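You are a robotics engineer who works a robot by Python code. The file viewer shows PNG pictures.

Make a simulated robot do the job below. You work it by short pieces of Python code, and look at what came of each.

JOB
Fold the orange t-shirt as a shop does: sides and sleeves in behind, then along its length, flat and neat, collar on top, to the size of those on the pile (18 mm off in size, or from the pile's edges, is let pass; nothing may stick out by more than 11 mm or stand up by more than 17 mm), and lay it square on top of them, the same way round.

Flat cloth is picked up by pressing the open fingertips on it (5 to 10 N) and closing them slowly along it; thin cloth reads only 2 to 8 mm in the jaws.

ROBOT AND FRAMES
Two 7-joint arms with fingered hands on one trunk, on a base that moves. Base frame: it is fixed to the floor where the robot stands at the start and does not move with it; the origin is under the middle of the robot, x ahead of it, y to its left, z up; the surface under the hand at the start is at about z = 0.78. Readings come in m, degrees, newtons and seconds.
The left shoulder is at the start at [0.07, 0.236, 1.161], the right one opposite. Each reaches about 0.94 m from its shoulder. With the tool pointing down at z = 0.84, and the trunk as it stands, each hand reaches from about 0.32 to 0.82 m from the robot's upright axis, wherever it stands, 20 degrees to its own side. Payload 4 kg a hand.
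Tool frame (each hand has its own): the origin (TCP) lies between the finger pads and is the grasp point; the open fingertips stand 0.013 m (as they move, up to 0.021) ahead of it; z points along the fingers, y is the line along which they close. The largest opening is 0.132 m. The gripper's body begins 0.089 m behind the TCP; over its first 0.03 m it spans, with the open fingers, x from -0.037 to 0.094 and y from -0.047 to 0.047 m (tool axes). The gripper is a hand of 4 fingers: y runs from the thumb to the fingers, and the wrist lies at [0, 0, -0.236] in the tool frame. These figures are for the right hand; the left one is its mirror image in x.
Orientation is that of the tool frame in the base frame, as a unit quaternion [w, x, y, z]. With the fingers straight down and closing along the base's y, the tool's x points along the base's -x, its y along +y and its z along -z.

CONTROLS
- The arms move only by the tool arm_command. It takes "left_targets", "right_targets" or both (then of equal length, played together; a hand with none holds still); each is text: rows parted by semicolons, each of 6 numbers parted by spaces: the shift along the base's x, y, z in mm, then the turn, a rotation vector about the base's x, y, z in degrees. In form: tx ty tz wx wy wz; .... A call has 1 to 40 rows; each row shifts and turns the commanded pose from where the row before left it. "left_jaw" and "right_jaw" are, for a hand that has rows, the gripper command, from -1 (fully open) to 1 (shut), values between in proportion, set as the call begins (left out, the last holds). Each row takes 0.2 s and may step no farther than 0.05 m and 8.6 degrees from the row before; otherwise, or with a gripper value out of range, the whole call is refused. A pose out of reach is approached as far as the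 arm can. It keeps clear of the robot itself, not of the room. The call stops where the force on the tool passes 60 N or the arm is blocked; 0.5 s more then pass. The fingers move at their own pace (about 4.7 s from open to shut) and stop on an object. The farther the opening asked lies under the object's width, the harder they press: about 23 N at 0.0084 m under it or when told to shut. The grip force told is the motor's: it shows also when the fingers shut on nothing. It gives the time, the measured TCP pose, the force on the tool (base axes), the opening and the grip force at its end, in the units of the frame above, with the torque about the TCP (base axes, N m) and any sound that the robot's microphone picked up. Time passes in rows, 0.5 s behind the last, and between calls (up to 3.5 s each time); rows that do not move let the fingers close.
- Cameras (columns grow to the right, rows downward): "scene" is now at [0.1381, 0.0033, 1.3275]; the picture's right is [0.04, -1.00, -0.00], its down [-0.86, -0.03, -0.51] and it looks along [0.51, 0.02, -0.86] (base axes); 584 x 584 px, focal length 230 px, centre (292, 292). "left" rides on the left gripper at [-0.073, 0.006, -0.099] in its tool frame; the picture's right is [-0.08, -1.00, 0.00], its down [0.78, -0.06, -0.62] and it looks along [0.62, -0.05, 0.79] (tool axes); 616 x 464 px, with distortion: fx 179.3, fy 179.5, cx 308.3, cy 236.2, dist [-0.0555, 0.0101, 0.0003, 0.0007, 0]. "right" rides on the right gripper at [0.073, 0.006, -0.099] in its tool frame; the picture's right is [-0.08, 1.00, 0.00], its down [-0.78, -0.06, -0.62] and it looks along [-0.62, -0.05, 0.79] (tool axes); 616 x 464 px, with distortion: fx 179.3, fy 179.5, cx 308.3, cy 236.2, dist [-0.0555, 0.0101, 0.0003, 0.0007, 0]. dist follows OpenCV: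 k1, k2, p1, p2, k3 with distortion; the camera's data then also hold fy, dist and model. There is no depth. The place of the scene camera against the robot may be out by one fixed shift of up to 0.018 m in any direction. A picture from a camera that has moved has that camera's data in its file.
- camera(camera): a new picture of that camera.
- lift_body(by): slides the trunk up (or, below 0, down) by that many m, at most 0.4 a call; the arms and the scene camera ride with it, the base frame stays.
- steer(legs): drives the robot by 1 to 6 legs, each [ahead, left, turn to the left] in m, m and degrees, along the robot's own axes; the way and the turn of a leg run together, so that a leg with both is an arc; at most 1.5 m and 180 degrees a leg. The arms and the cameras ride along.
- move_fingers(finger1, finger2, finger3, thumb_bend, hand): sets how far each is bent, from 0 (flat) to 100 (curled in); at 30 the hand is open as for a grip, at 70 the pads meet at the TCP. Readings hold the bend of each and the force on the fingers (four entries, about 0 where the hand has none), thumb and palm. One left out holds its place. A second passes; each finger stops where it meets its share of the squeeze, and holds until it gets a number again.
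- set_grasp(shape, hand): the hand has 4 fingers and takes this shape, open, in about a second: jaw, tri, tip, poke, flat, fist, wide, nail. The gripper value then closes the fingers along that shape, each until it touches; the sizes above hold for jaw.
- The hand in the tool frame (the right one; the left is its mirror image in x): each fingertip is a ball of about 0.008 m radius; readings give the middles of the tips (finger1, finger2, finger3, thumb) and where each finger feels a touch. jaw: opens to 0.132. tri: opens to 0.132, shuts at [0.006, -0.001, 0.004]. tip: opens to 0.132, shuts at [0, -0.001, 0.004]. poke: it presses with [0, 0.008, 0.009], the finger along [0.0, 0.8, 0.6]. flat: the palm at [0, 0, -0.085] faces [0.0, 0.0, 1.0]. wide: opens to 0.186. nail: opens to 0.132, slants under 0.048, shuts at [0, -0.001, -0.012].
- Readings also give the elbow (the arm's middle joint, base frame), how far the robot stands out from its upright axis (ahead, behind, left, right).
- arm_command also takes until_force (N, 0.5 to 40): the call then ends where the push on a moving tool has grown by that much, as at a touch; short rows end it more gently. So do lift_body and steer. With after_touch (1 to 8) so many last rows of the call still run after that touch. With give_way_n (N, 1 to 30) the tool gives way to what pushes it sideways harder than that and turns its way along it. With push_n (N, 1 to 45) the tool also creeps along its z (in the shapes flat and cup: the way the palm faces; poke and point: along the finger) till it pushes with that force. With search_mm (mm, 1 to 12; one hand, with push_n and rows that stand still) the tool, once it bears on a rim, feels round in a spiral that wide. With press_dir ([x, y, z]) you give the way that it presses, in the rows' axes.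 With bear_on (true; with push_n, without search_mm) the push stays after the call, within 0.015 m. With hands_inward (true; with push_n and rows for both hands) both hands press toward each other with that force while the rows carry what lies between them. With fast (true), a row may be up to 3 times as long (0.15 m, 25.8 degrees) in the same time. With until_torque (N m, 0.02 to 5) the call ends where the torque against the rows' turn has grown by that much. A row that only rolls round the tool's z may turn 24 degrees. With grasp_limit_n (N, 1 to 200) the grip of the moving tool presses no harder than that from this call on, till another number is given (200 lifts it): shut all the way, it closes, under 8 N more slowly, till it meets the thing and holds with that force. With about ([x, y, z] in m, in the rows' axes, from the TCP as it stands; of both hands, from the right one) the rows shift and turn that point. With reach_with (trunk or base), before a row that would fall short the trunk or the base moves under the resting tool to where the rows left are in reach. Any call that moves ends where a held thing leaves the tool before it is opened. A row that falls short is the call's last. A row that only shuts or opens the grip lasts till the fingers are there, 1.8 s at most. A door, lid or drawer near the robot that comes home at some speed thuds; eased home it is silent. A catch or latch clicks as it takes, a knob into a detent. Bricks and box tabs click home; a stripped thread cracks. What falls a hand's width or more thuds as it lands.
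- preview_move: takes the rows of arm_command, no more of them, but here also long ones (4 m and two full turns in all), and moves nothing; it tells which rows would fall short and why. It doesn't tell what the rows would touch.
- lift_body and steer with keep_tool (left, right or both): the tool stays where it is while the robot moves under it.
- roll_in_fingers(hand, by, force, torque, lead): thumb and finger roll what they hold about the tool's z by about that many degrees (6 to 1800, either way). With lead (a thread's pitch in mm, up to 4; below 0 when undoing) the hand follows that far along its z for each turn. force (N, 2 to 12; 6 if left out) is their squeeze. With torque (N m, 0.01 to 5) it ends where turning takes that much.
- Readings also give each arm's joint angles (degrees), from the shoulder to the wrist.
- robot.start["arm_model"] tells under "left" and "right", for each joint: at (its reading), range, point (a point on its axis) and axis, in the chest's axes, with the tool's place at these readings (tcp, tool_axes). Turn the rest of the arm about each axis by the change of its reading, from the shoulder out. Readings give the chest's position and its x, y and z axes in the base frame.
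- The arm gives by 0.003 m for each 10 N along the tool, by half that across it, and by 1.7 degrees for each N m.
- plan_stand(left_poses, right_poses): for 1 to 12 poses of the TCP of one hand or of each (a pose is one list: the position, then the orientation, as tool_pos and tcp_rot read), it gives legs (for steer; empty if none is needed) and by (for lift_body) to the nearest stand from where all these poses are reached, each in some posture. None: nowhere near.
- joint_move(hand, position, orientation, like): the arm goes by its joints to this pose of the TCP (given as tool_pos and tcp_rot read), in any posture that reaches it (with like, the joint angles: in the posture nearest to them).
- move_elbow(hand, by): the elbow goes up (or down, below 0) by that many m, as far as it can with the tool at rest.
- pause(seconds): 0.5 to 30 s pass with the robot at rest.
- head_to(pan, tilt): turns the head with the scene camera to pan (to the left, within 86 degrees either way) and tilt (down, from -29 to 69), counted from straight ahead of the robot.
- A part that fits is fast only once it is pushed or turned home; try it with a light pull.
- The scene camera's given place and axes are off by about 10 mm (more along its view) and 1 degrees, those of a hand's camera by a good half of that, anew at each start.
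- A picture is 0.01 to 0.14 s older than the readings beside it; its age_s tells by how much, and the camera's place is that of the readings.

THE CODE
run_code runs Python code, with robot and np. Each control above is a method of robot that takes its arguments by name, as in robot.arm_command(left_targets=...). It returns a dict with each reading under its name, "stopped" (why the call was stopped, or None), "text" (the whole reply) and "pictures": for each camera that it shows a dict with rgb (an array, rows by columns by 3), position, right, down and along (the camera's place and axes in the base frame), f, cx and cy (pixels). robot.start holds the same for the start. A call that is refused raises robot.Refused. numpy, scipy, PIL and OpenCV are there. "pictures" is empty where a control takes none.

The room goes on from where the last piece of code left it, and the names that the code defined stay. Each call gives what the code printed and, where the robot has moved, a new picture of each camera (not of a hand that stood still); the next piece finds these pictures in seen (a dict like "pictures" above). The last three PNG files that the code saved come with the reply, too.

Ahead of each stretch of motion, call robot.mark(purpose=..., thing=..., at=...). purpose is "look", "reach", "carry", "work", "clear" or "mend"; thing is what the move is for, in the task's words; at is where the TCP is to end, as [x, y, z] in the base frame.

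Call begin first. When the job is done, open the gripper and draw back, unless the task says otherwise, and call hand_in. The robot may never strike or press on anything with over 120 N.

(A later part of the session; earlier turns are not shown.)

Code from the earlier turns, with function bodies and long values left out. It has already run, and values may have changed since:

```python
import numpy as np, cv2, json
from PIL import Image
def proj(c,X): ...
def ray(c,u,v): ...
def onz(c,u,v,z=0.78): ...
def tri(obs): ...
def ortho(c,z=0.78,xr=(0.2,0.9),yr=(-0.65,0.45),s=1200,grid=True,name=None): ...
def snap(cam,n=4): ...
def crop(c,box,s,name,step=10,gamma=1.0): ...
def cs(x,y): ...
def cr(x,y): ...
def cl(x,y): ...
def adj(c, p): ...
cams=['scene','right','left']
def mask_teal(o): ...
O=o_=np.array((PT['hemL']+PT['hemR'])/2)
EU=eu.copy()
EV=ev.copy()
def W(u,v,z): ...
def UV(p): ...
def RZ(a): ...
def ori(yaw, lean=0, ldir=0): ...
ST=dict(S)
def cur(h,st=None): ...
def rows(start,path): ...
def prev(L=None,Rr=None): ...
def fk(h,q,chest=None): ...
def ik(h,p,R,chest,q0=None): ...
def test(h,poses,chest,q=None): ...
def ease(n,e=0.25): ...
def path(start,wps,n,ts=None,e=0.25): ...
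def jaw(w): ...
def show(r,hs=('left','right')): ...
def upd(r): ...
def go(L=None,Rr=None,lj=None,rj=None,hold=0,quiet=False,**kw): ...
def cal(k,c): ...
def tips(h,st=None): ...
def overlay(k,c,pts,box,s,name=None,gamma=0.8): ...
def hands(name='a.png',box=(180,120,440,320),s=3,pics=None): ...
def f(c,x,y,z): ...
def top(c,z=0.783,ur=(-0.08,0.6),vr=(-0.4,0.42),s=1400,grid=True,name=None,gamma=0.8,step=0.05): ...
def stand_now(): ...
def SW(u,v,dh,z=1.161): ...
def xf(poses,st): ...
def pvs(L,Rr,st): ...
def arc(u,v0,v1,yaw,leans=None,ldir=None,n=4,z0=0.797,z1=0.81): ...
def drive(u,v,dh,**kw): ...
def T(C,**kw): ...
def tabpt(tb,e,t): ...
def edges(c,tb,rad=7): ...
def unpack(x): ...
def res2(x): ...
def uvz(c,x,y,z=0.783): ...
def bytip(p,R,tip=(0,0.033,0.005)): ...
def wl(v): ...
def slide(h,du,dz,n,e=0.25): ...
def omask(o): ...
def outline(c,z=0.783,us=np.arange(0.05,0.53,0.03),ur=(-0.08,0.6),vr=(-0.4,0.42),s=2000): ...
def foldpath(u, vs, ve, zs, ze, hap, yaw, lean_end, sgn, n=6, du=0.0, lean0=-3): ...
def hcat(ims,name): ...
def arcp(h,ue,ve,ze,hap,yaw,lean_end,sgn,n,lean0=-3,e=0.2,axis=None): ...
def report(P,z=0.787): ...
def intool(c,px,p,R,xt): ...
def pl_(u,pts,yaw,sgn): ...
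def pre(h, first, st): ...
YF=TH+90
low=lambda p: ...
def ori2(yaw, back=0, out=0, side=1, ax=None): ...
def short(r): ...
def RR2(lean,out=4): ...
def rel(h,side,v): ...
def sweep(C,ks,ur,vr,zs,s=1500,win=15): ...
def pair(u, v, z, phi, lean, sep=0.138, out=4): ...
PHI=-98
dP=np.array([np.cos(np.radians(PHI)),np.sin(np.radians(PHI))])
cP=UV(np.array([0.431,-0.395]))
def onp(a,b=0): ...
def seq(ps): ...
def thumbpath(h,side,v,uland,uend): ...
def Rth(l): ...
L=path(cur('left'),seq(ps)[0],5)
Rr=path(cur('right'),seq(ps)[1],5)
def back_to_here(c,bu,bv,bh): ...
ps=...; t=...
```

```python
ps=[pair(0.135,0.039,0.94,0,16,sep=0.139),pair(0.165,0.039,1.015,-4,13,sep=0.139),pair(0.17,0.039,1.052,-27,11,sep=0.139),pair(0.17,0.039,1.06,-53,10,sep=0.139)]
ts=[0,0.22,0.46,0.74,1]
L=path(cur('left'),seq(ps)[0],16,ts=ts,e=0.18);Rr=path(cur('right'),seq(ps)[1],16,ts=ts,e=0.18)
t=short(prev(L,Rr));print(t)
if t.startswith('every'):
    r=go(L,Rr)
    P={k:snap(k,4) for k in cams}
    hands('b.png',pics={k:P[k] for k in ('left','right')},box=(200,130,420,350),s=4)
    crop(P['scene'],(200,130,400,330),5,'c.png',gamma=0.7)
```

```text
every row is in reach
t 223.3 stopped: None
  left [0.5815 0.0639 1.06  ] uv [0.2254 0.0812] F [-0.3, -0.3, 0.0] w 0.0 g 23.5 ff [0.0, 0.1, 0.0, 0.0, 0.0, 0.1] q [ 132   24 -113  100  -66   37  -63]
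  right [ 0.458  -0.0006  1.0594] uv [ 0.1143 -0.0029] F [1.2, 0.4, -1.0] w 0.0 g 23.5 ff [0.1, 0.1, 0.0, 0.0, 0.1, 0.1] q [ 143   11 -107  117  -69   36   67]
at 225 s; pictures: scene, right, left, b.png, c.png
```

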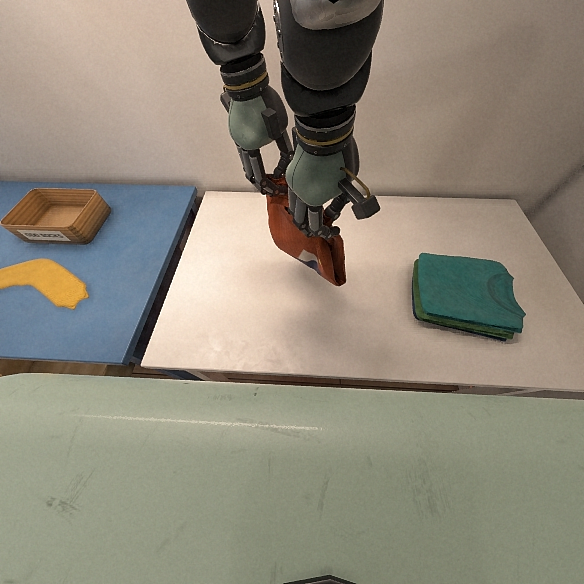

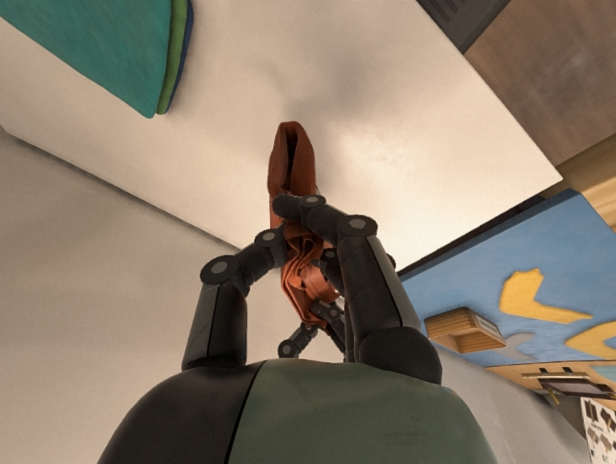

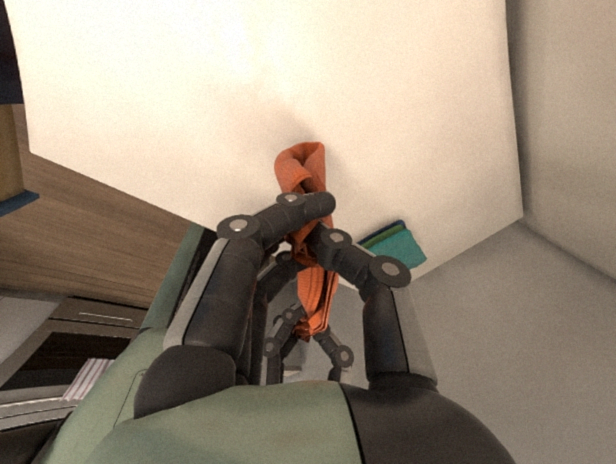

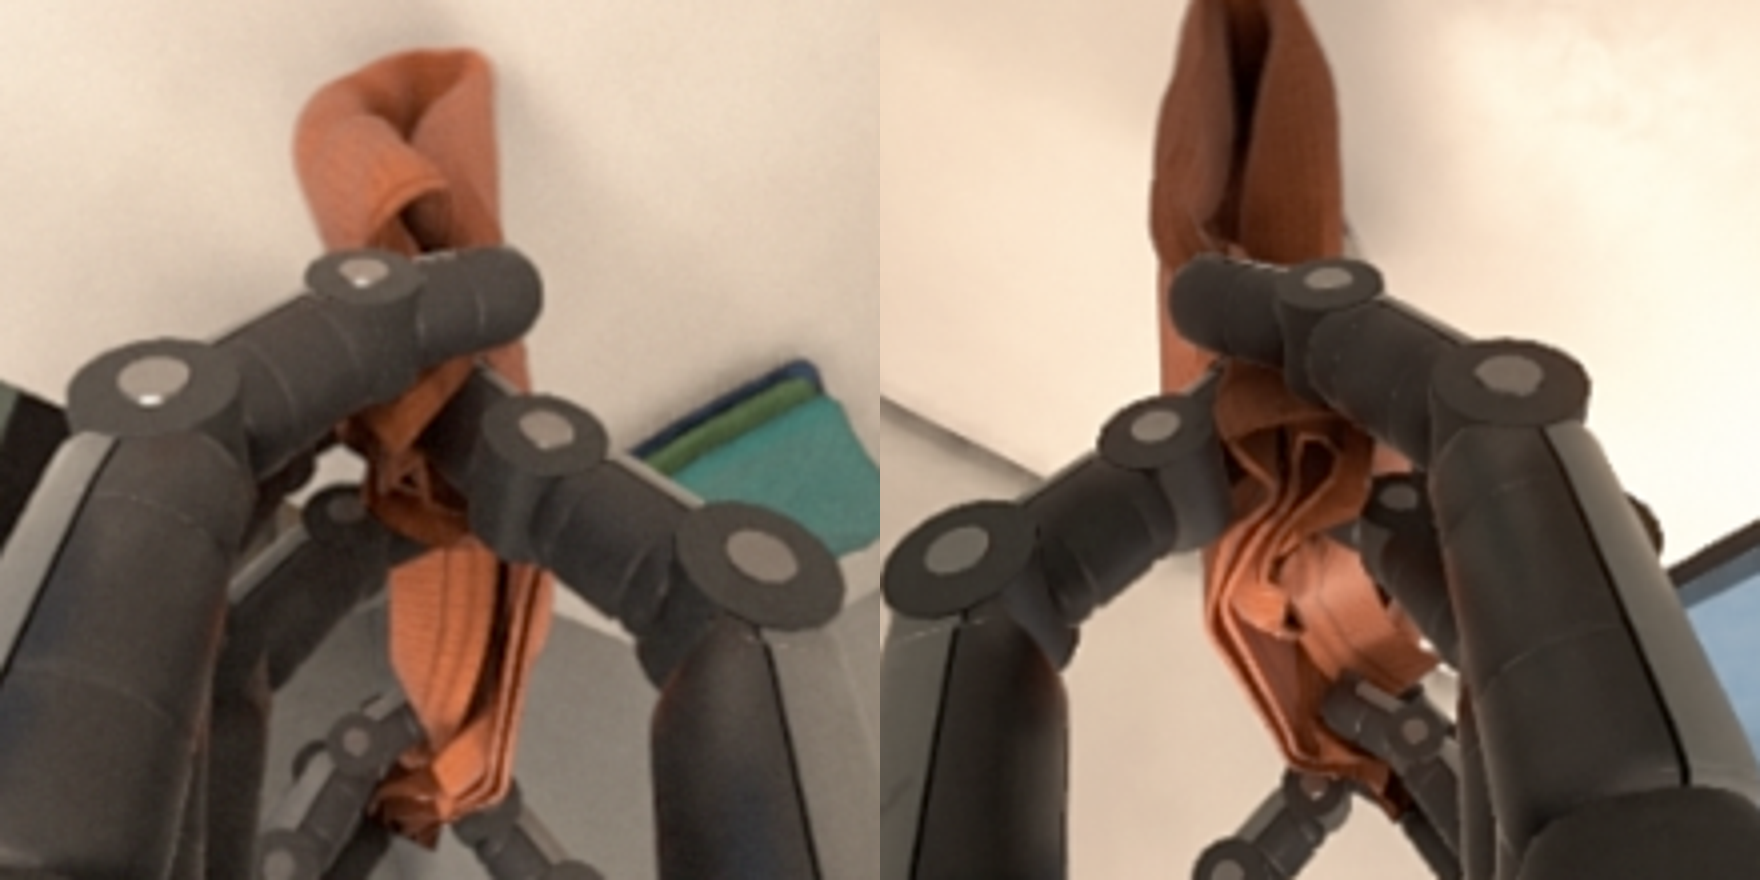

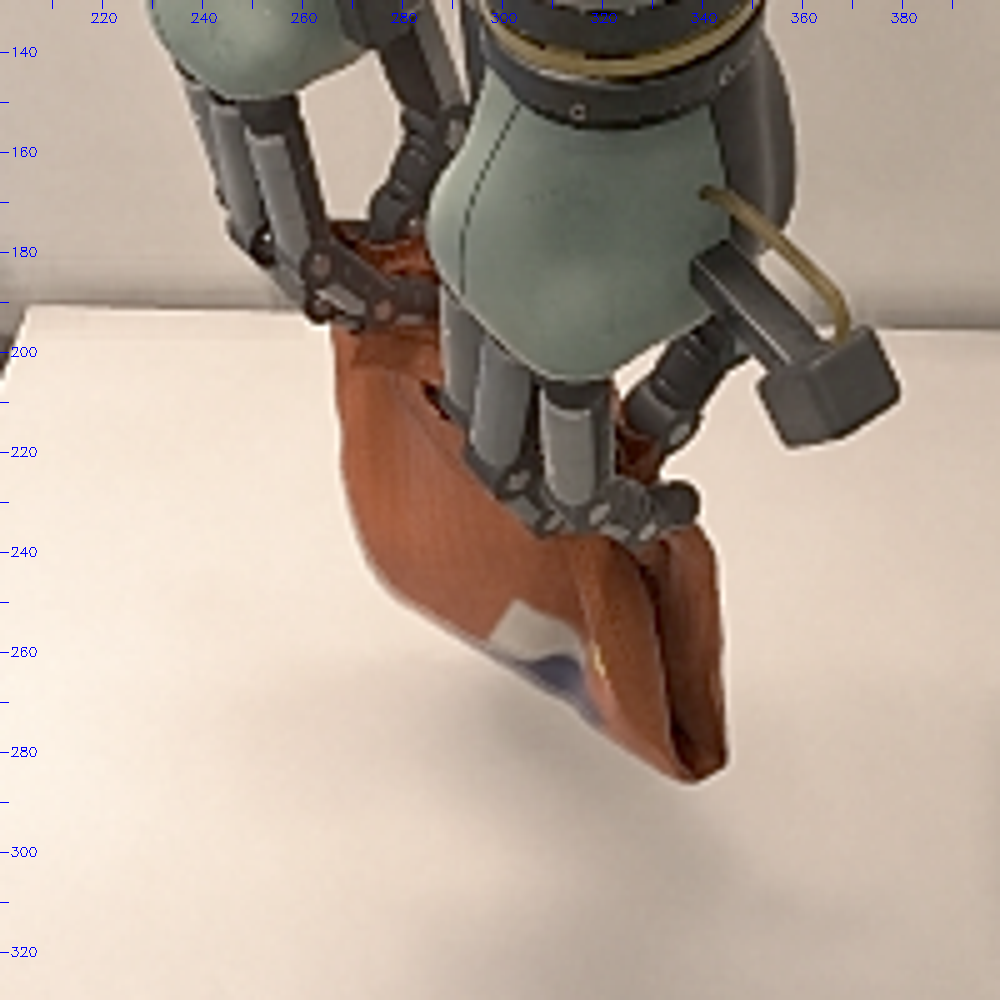

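```python
C={k:cal(k,P[k]) for k in cams}
print('near bottom',T(C,scene=(339,285),right=(290,122)));print('far bottom',T(C,scene=(279,249),left=(308,143)))
PHANG=P
# check both stands by preview
ps=[pair(0.17,0.039,1.06,-53,10,sep=0.139)]
print(pvs(*seq(ps),SW(-0.24,-0.135,0))[:200])
st=SW(-0.243,-0.135,-42.5);le=-20
ps=[pair(*onp(-0.122),1.06,PHI+2.5,10),pair(*onp(-0.118),1.035,PHI,8),pair(*onp(-0.03),0.99,PHI,le/3),pair(*onp(0.04),0.92,PHI,le*2/3),pair(*onp(0.08),0.865,PHI,le),pair(*onp(0.15),0.865,PHI,0)]
print(pvs(*seq(ps),st)[:300])
```

```text
near bottom (array([ 0.1132, -0.0647,  0.8841]), [array([1. , 0.2]), array([1.3, 1.3])])
far bottom (array([0.2402, 0.0743, 0.8647]), [array([ 4.9, -2.4]), array([-9.4, -3.3])])
every row is in reach
every row is in reach
at 228 s; pictures: scene
```

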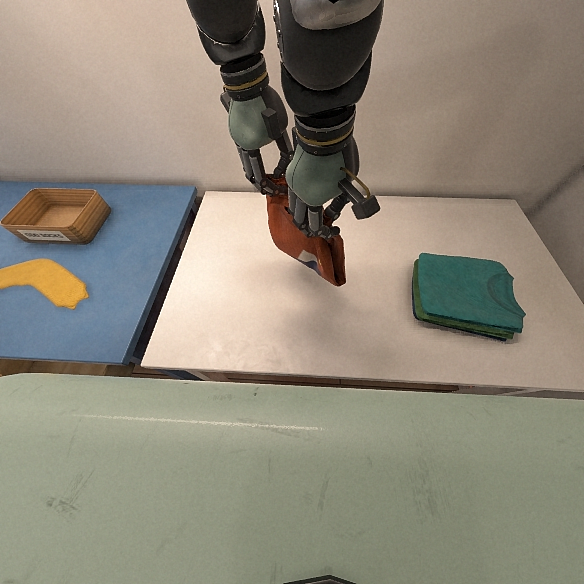

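```python
r=drive(-0.24,-0.135,0,keep_tool='both')
if not r['stopped']:
    r=drive(-0.243,-0.135,-42.5)
P={k:snap(k,4) for k in cams}
Image.fromarray(cv2.resize(P['scene']['rgb'],None,fx=2,fy=2,interpolation=cv2.INTER_CUBIC)).save('s.png')
top(cal('scene',P['scene']),z=0.826,ur=(-0.05,0.35),vr=(-0.6,-0.15),s=2200,name='t.png',step=0.02)
```

```text
t 233.8 stopped: None
  left [0.5814 0.0673 1.0596] uv [0.2247 0.0845] F [-0.2, -0.6, -0.1] w 0.0 g 23.1 ff [0.1, 0.0, 0.0, 0.0, 0.0, 0.0] q [ 142   49 -119  116  -75   36  -75]
  right [0.4579 0.0014 1.0595] uv [ 0.1139 -0.001 ] F [0.9, 0.5, -0.5] w 0.0 g 23.0 ff [0.1, 0.0, 0.0, 0.0, 0.0, 0.0] q [143 -13 -98  99 -70  42  77]
base [0.0864, -0.0759, -9.7] [-0.24  -0.139] -0.1
t 236.5 stopped: None
  left [ 0.5425 -0.3013  1.0596] uv [ 0.2476 -0.2854] F [-0.5, -0.2, 0.0] w 0.0 g 22.7 ff [0.0, 0.1, 0.0, 0.0, 0.1, 0.0] q [ 142   49 -119  116  -75   36  -75]
  right [ 0.4074 -0.2659  1.0595] uv [ 0.1084 -0.2729] F [1.2, -0.2, -0.4] w 0.0 g 23.0 ff [0.0, 0.0, 0.1, 0.0, 0.0, 0.0] q [143 -13 -98  99 -70  42  77]
base [0.0784, -0.0683, -52.2] [-0.249 -0.133] -42.6
at 237 s; pictures: scene, right, left, s.png, t.png
```

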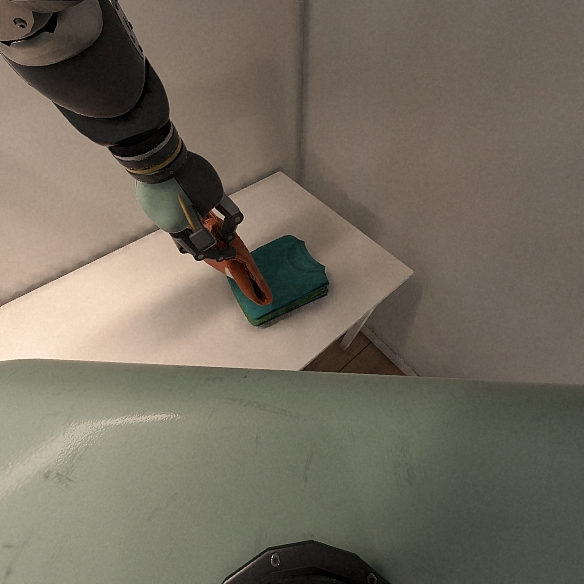

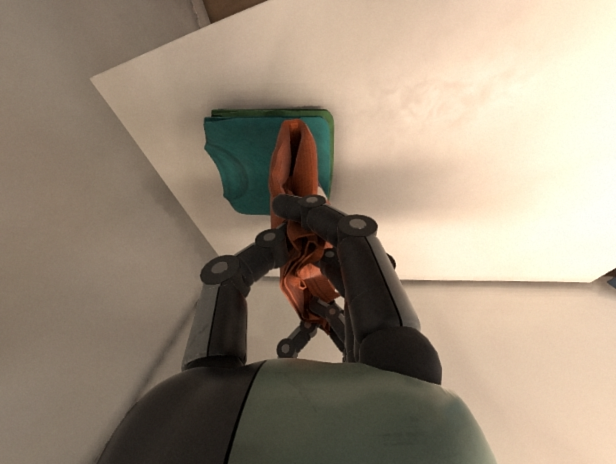

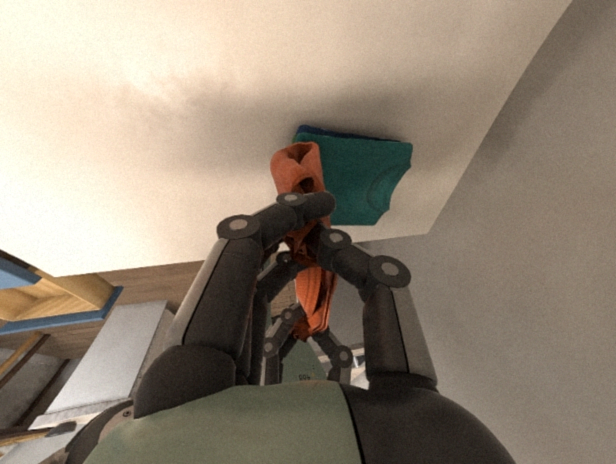

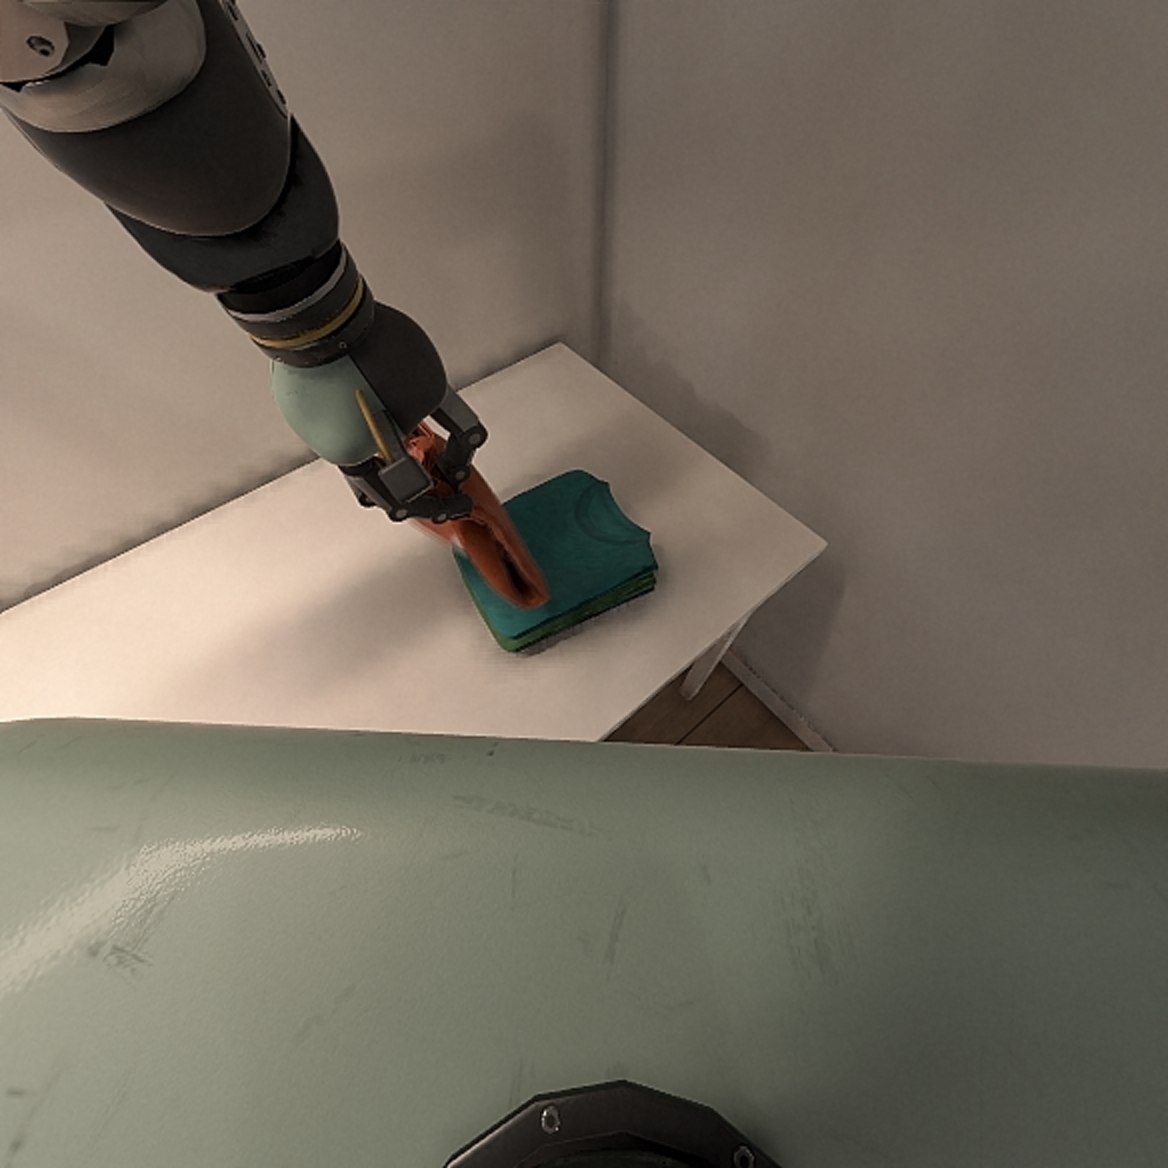

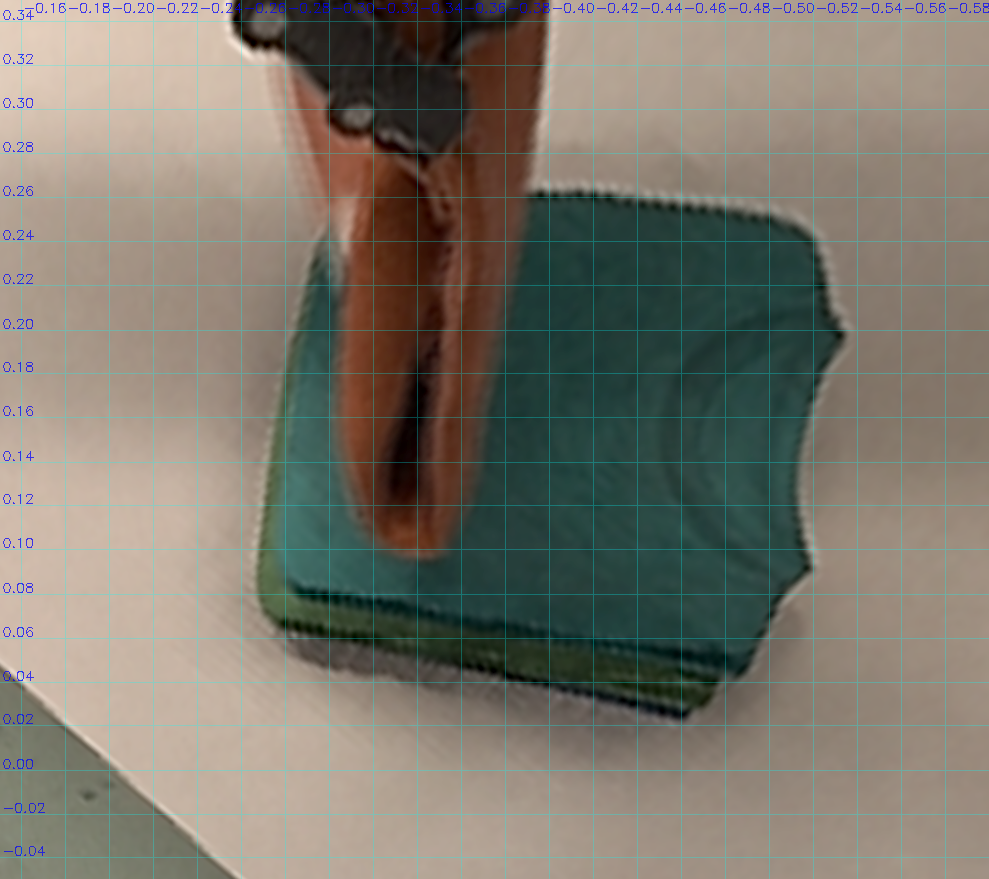

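```python
P={k:snap(k,8) for k in cams};PPILE=P
C={k:cal(k,P[k]) for k in cams}
crop(P['right'],(190,95,350,230),6,'a.png',gamma=0.6)
crop(P['left'],(260,110,430,240),6,'b.png',gamma=0.6)
crop(P['scene'],(215,220,340,335),8,'c.png',gamma=0.55)
```

```text
at 237 s; pictures: a.png, b.png, c.png
```

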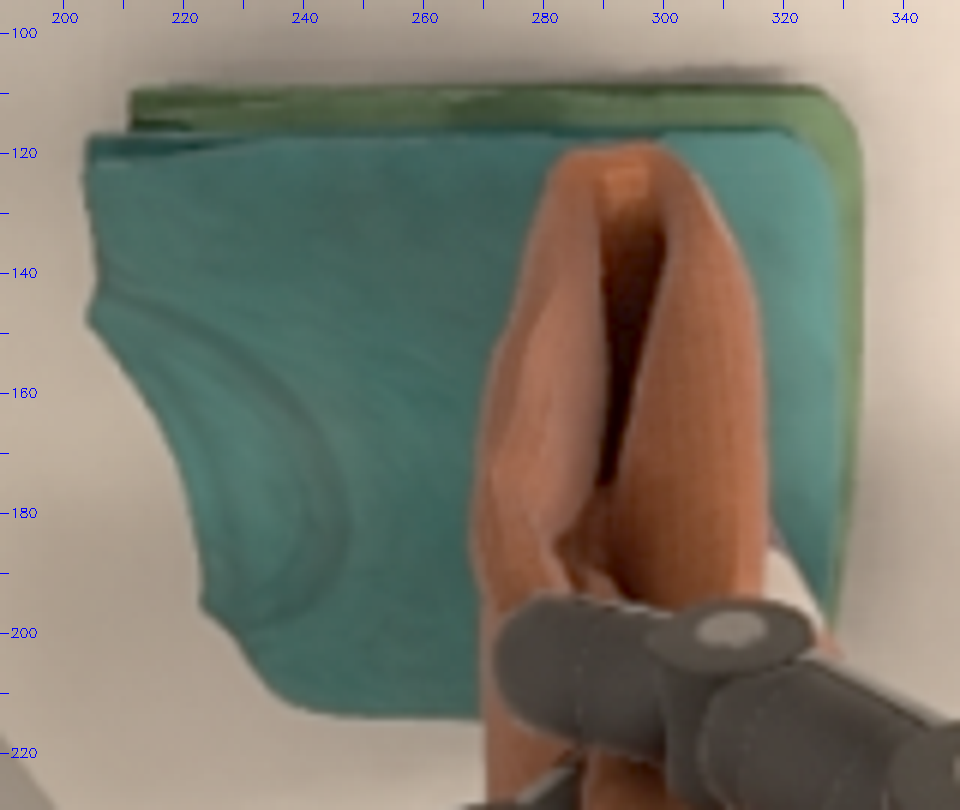

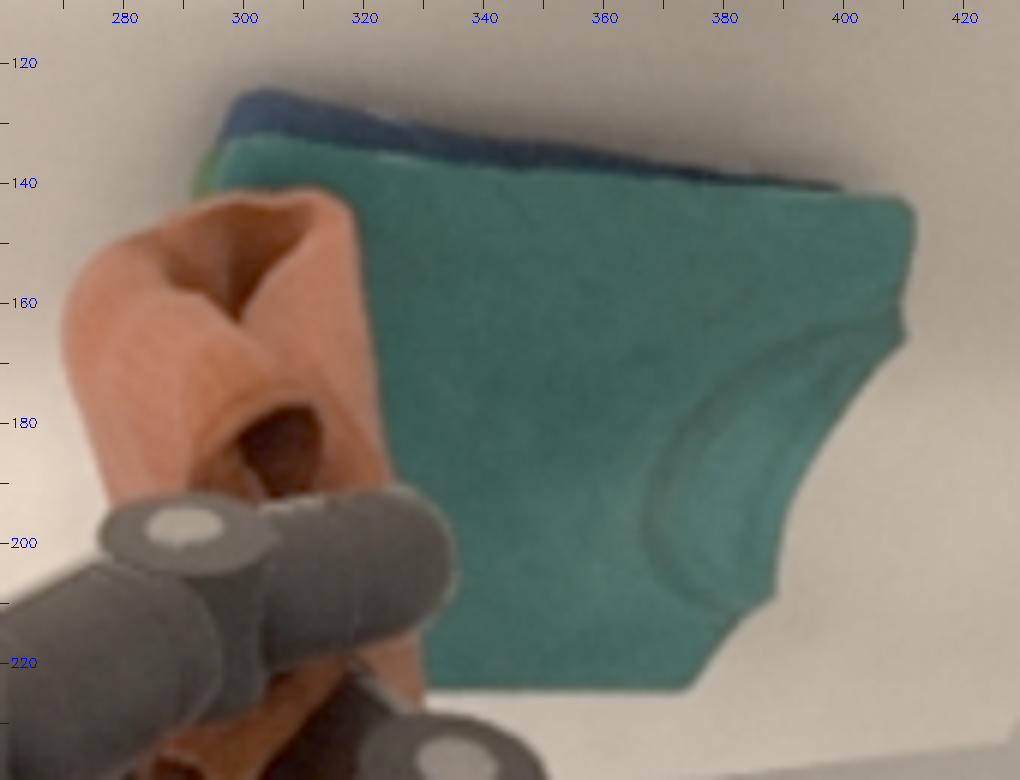

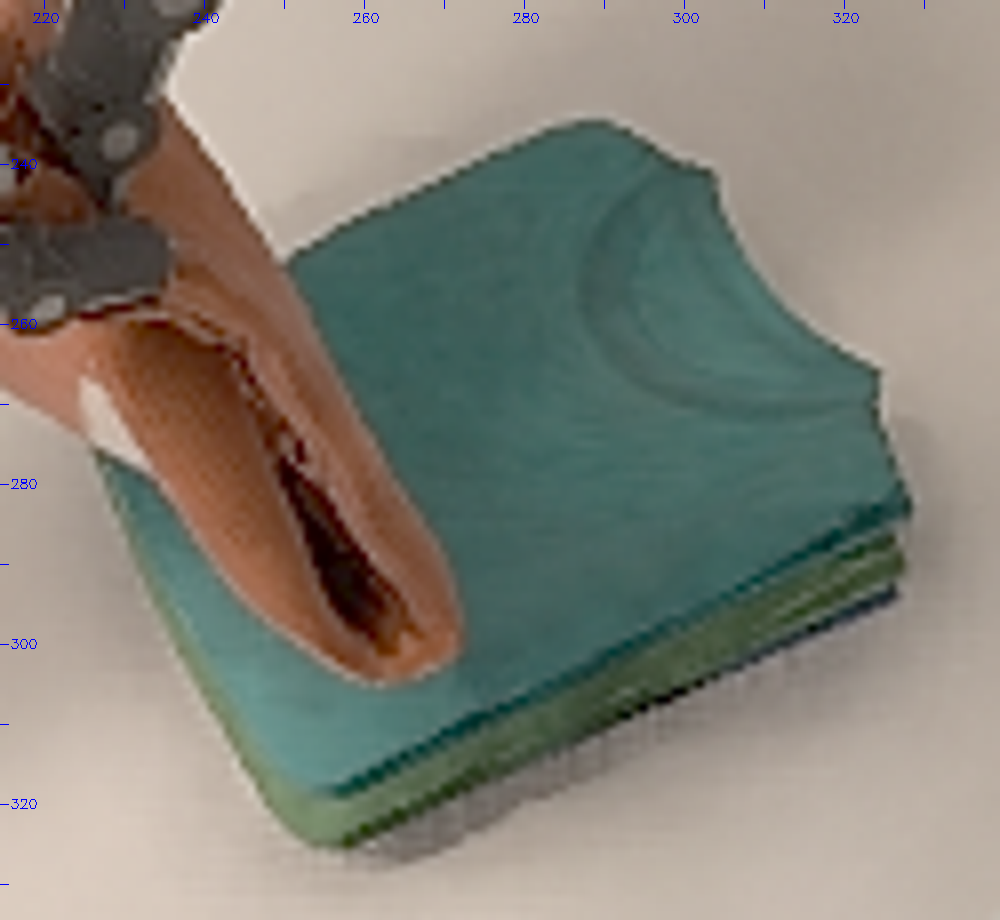

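```python
print('near collar pt',T(C,right=(203.7,147.5),left=(388.7,208.8),scene=(324.7,266.3)), T(C,right=(203.7,147.5),left=(388.7,208.8))[0])
print('far collar pt',T(C,right=(222.8,195),left=(410.5,166.3),scene=(303.8,241)), T(C,right=(222.8,195),left=(410.5,166.3))[0])
print('near shoulder',T(C,right=(203.5,120.5),left=(374.3,224.2),scene=(327.2,279.8)))
print('pack near bottom',T(C,scene=(264,305),right=(293,118.5)))
def ptop(c,z=0.826,ar=(-0.2,0.19),br=(-0.15,0.15),s=2400,name=None,gamma=0.65,step=0.02,grid=True):
    # pile axes: a to the right of the picture (collar way), b up (far side)
    Wd=int((ar[1]-ar[0])*s);H=int((br[1]-br[0])*s)
    aa=ar[0]+(np.arange(Wd)+.5)/s;bb=br[1]-(np.arange(H)+.5)/s
    eb=np.array([-dP[1],dP[0]])
    uvp=cP+aa[None,:,None]*dP+bb[:,None,None]*eb
    XY=O+uvp[...,:1]*EU+uvp[...,1:]*EV
    X=np.concatenate([XY,np.full((H,Wd,1),z)],-1)
    uv=np.nan_to_num(proj(c,X),nan=-10).clip(-50,2000).astype(np.float32)
    o=cv2.remap(np.ascontiguousarray(c['rgb']),uv[...,0],uv[...,1],cv2.INTER_CUBIC)
    o=(255*(o/255.)**gamma).astype(np.uint8)
    if grid:
        g=o.copy()
        for x in np.arange(np.ceil(ar[0]/step)*step,ar[1],step):
            q=int((x-ar[0])*s);cv2.line(g,(q,0),(q,H),(0,255,255),1);cv2.putText(o,'%d'%round(x*1000),(q+2,12),0,0.4,(0,0,255),1)
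        for y in np.arange(np.ceil(br[0]/step)*step,br[1],step):
            q=int((br[1]-y)*s);cv2.line(g,(0,q),(Wd,q),(0,255,255),1);cv2.putText(o,'%d'%round(y*1000),(2,q-2),0,0.4,(0,0,255),1)
        o=cv2.addWeighted(o,0.75,g,0.25,0)
    if name: Image.fromarray(o).save(name)
    return o
def AB(p):
    q=(UV(p) if len(p)==3 else np.array(p))-cP;return np.array([q@dP,q@np.array([-dP[1],dP[0]])])
for k,n in zip(('left','right','scene'),'abc'): ptop(C[k],z=0.824,name=n+'.png')
```

```text
near collar pt (array([ 0.0844, -0.5144,  0.832 ]), [array([1.2, 1.8]), array([0.1, 0.5]), array([0.7, 0.7])]) [ 0.0816 -0.5185  0.8267]
far collar pt (array([ 0.1874, -0.5292,  0.8328]), [array([0.7, 1.7]), array([0.1, 0.5]), array([0.7, 1. ])]) [ 0.1858 -0.5335  0.827 ]
near shoulder (array([ 0.0447, -0.485 ,  0.8375]), [array([1.1, 3.5]), array([-0. ,  0.7]), array([0.8, 1.5])])
pack near bottom (array([ 0.057 , -0.3035,  0.9159]), [array([ 0.7, -0.8]), array([ 1.7, -0.8])])
at 237 s; pictures: a.png, b.png, c.png
```

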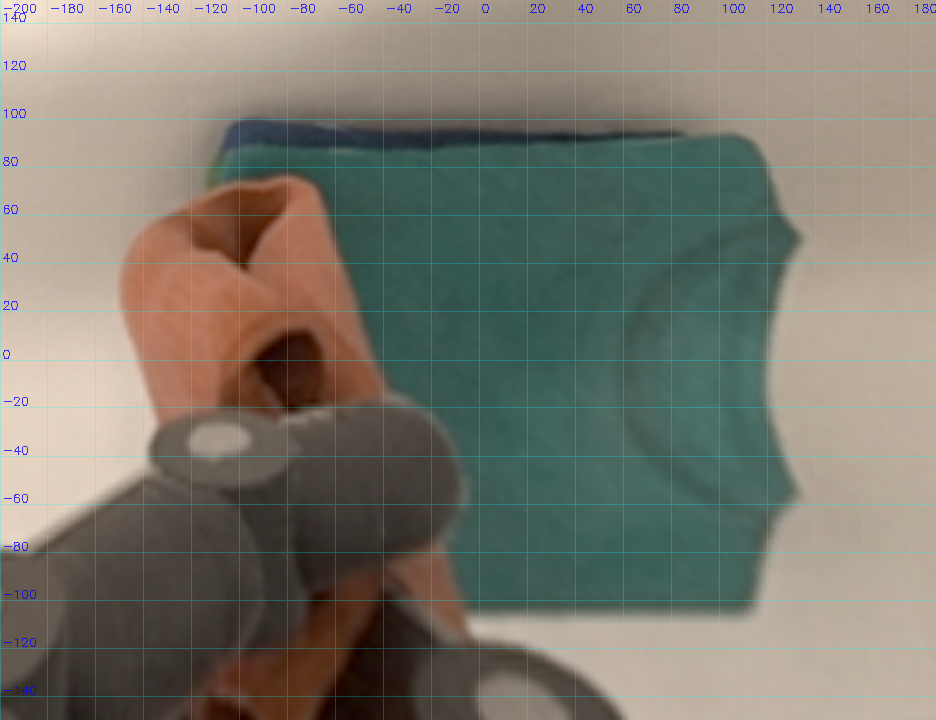

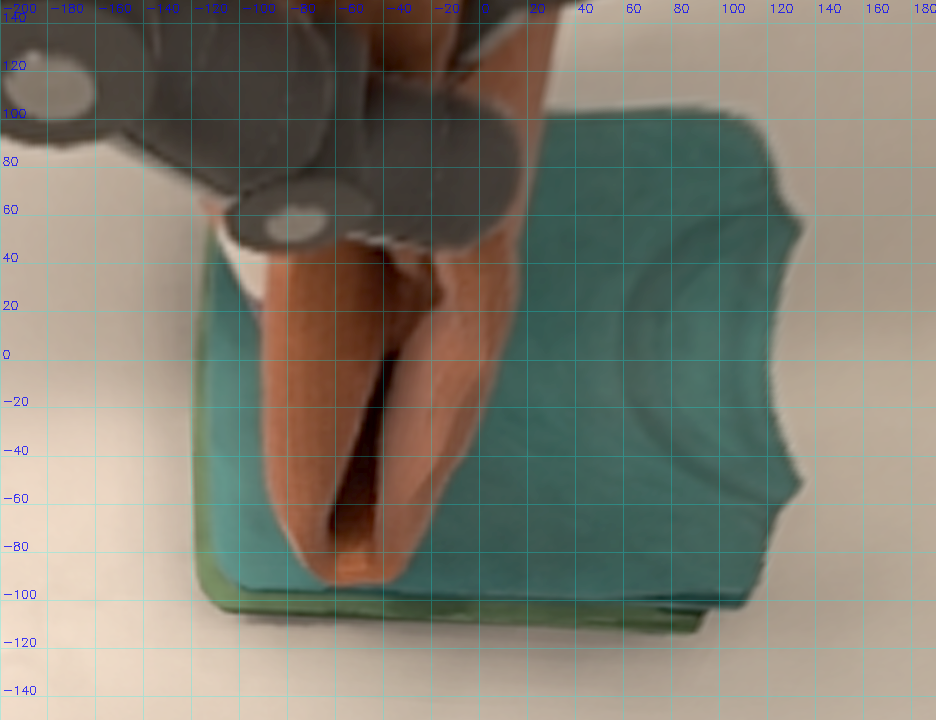

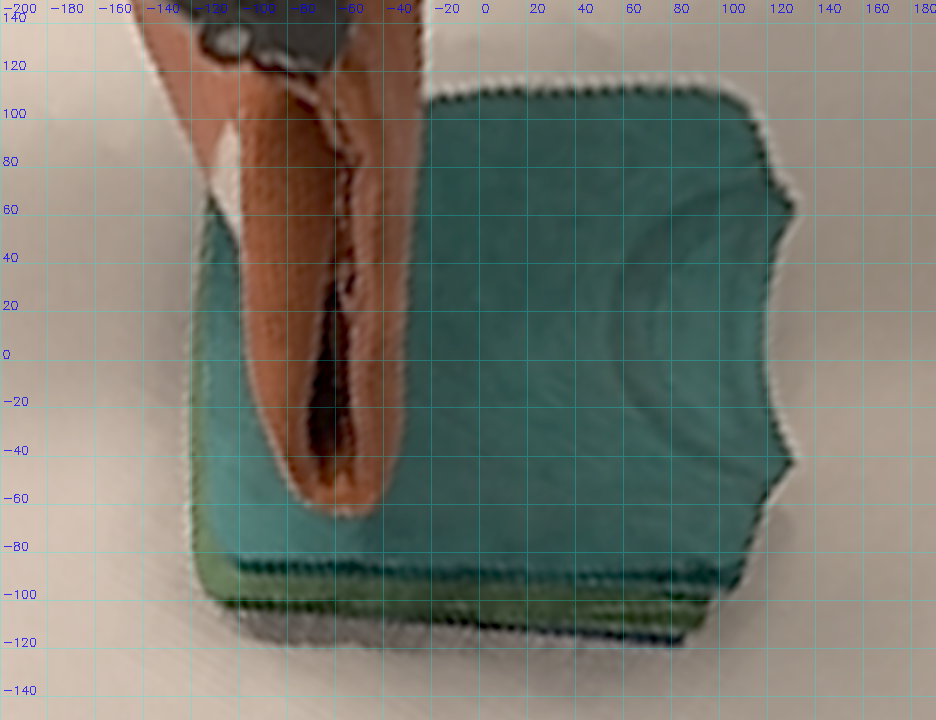

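```python
def ppair(a,b,z,ll,lr,dphi=0,sep=0.139,out=4):
    A=pair(*onp(a,b),z,PHI+dphi,ll,sep,out);B=pair(*onp(a,b),z,PHI+dphi,lr,sep,out);return [A[0],B[1]]
def mv(ps,n,ts=None,e=0.25,**kw):
    L=path(cur('left'),seq(ps)[0],n,ts=ts,e=e);Rr=path(cur('right'),seq(ps)[1],n,ts=ts,e=e)
    t=short(prev(L,Rr));print(t)
    if t.startswith('every'): return go(L,Rr,**kw)
def look(z=0.84,n=4,ks=('left','right','scene'),**kw):
    global P,C
    P={k:snap(k,n) for k in cams};C={k:cal(k,P[k]) for k in cams}
    for k,nm in zip(ks,'abc'): ptop(C[k],z=z,name=nm+'.png',**kw)
    for h in ('left','right'): print(h,AB(cur(h)[0]).round(4),round(cur(h)[0][2],4))
r=mv([ppair(-0.116,0.005,1.032,-4,-13)],6)
look(z=0.83)
```

```text
every row is in reach
t 239.5 stopped: None
  left [ 0.536  -0.308   1.0324] uv [ 0.2423 -0.2931] F [-0.6, -0.4, 0.0] w 0.0 g 23.0 ff [0.1, 0.0, 0.0, 0.0, 0.0, 0.0] q [ 142   32 -129  110  -73   42  -79]
  right [ 0.4034 -0.2661  1.0326] uv [ 0.1045 -0.2738] F [1.2, -0.5, 0.0] w 0.0 g 22.9 ff [0.1, 0.0, 0.0, 0.0, 0.1, 0.0] q [127   5 -95 110 -58  33  82]
left [-0.1146  0.0739] 1.0324
right [-0.1146 -0.0652] 1.0326
at 241 s; pictures: scene, right, left, a.png, b.png, c.png
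```

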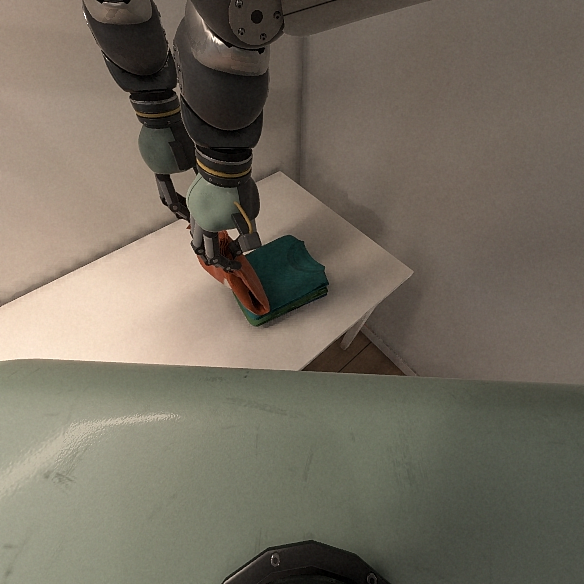

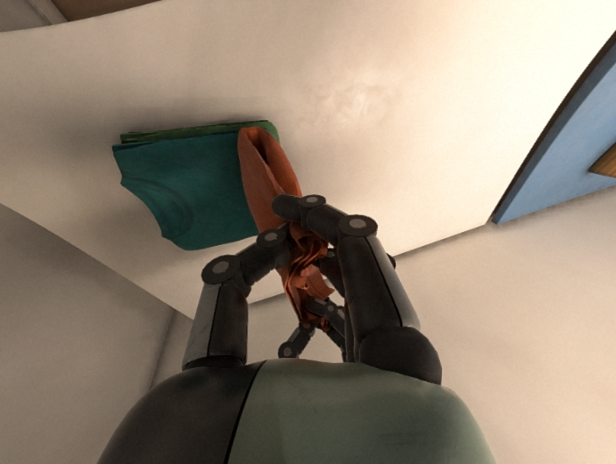

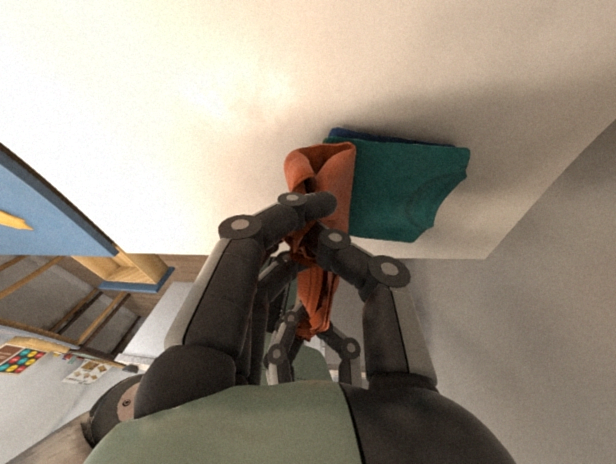

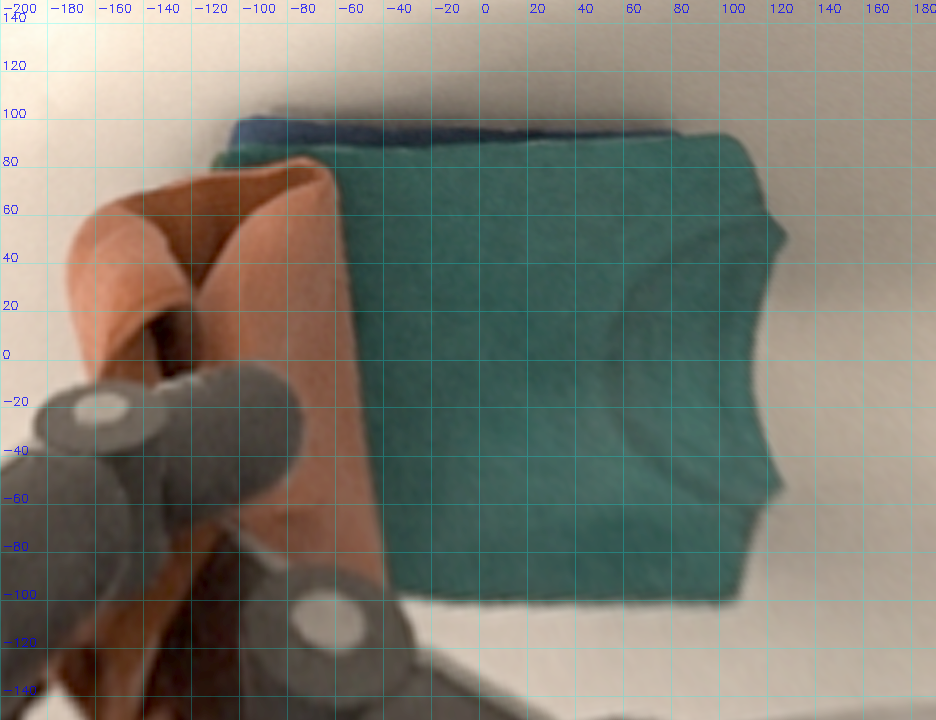

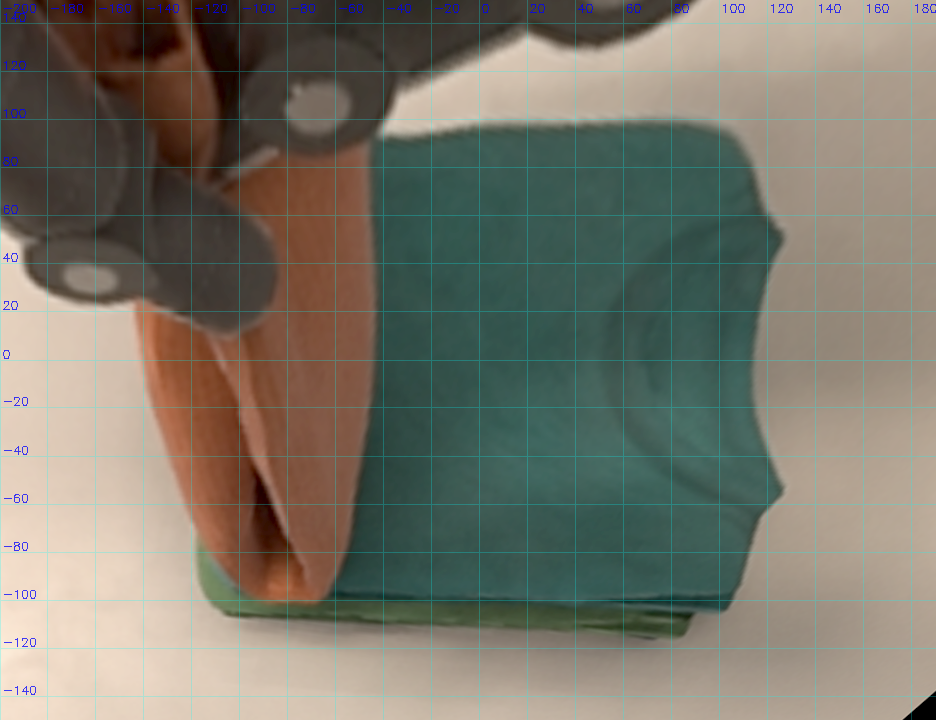

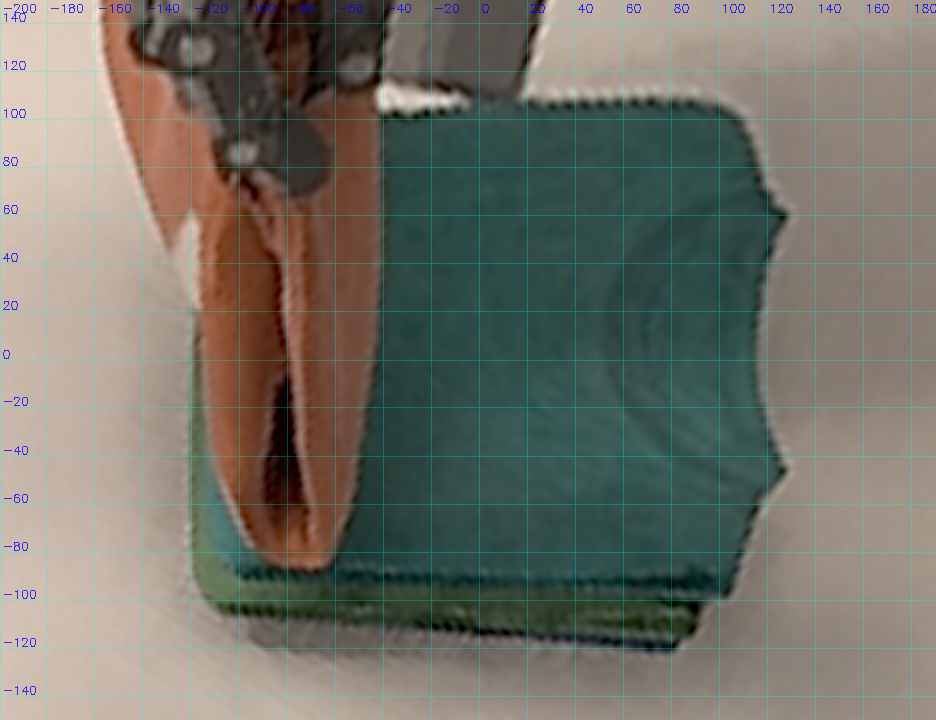

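```python
r=mv([ppair(-0.122,0.006,1.056,-4,-13),ppair(-0.14,0.008,1.056,-4,-13)],6)
look(z=0.845)
```

```text
every row is in reach
t 245.4 stopped: None
  left [ 0.5468 -0.2847  1.0564] uv [ 0.249  -0.2683] F [-0.7, -0.6, -0.3] w 0.0 g 23.4 ff [0.0, 0.0, 0.0, 0.1, 0.1, 0.0] q [ 146   34 -130  111  -77   44  -82]
  right [ 0.4144 -0.2433  1.0561] uv [ 0.1116 -0.2495] F [1.4, -0.2, -0.5] w 0.0 g 23.2 ff [0.1, 0.0, 0.0, 0.1, 0.0, 0.0] q [129   2 -92 106 -60  35  83]
left [-0.1401  0.0771] 1.0564
right [-0.1396 -0.0616] 1.0561
at 246 s; pictures: scene, right, left, a.png, b.png, c.png
```

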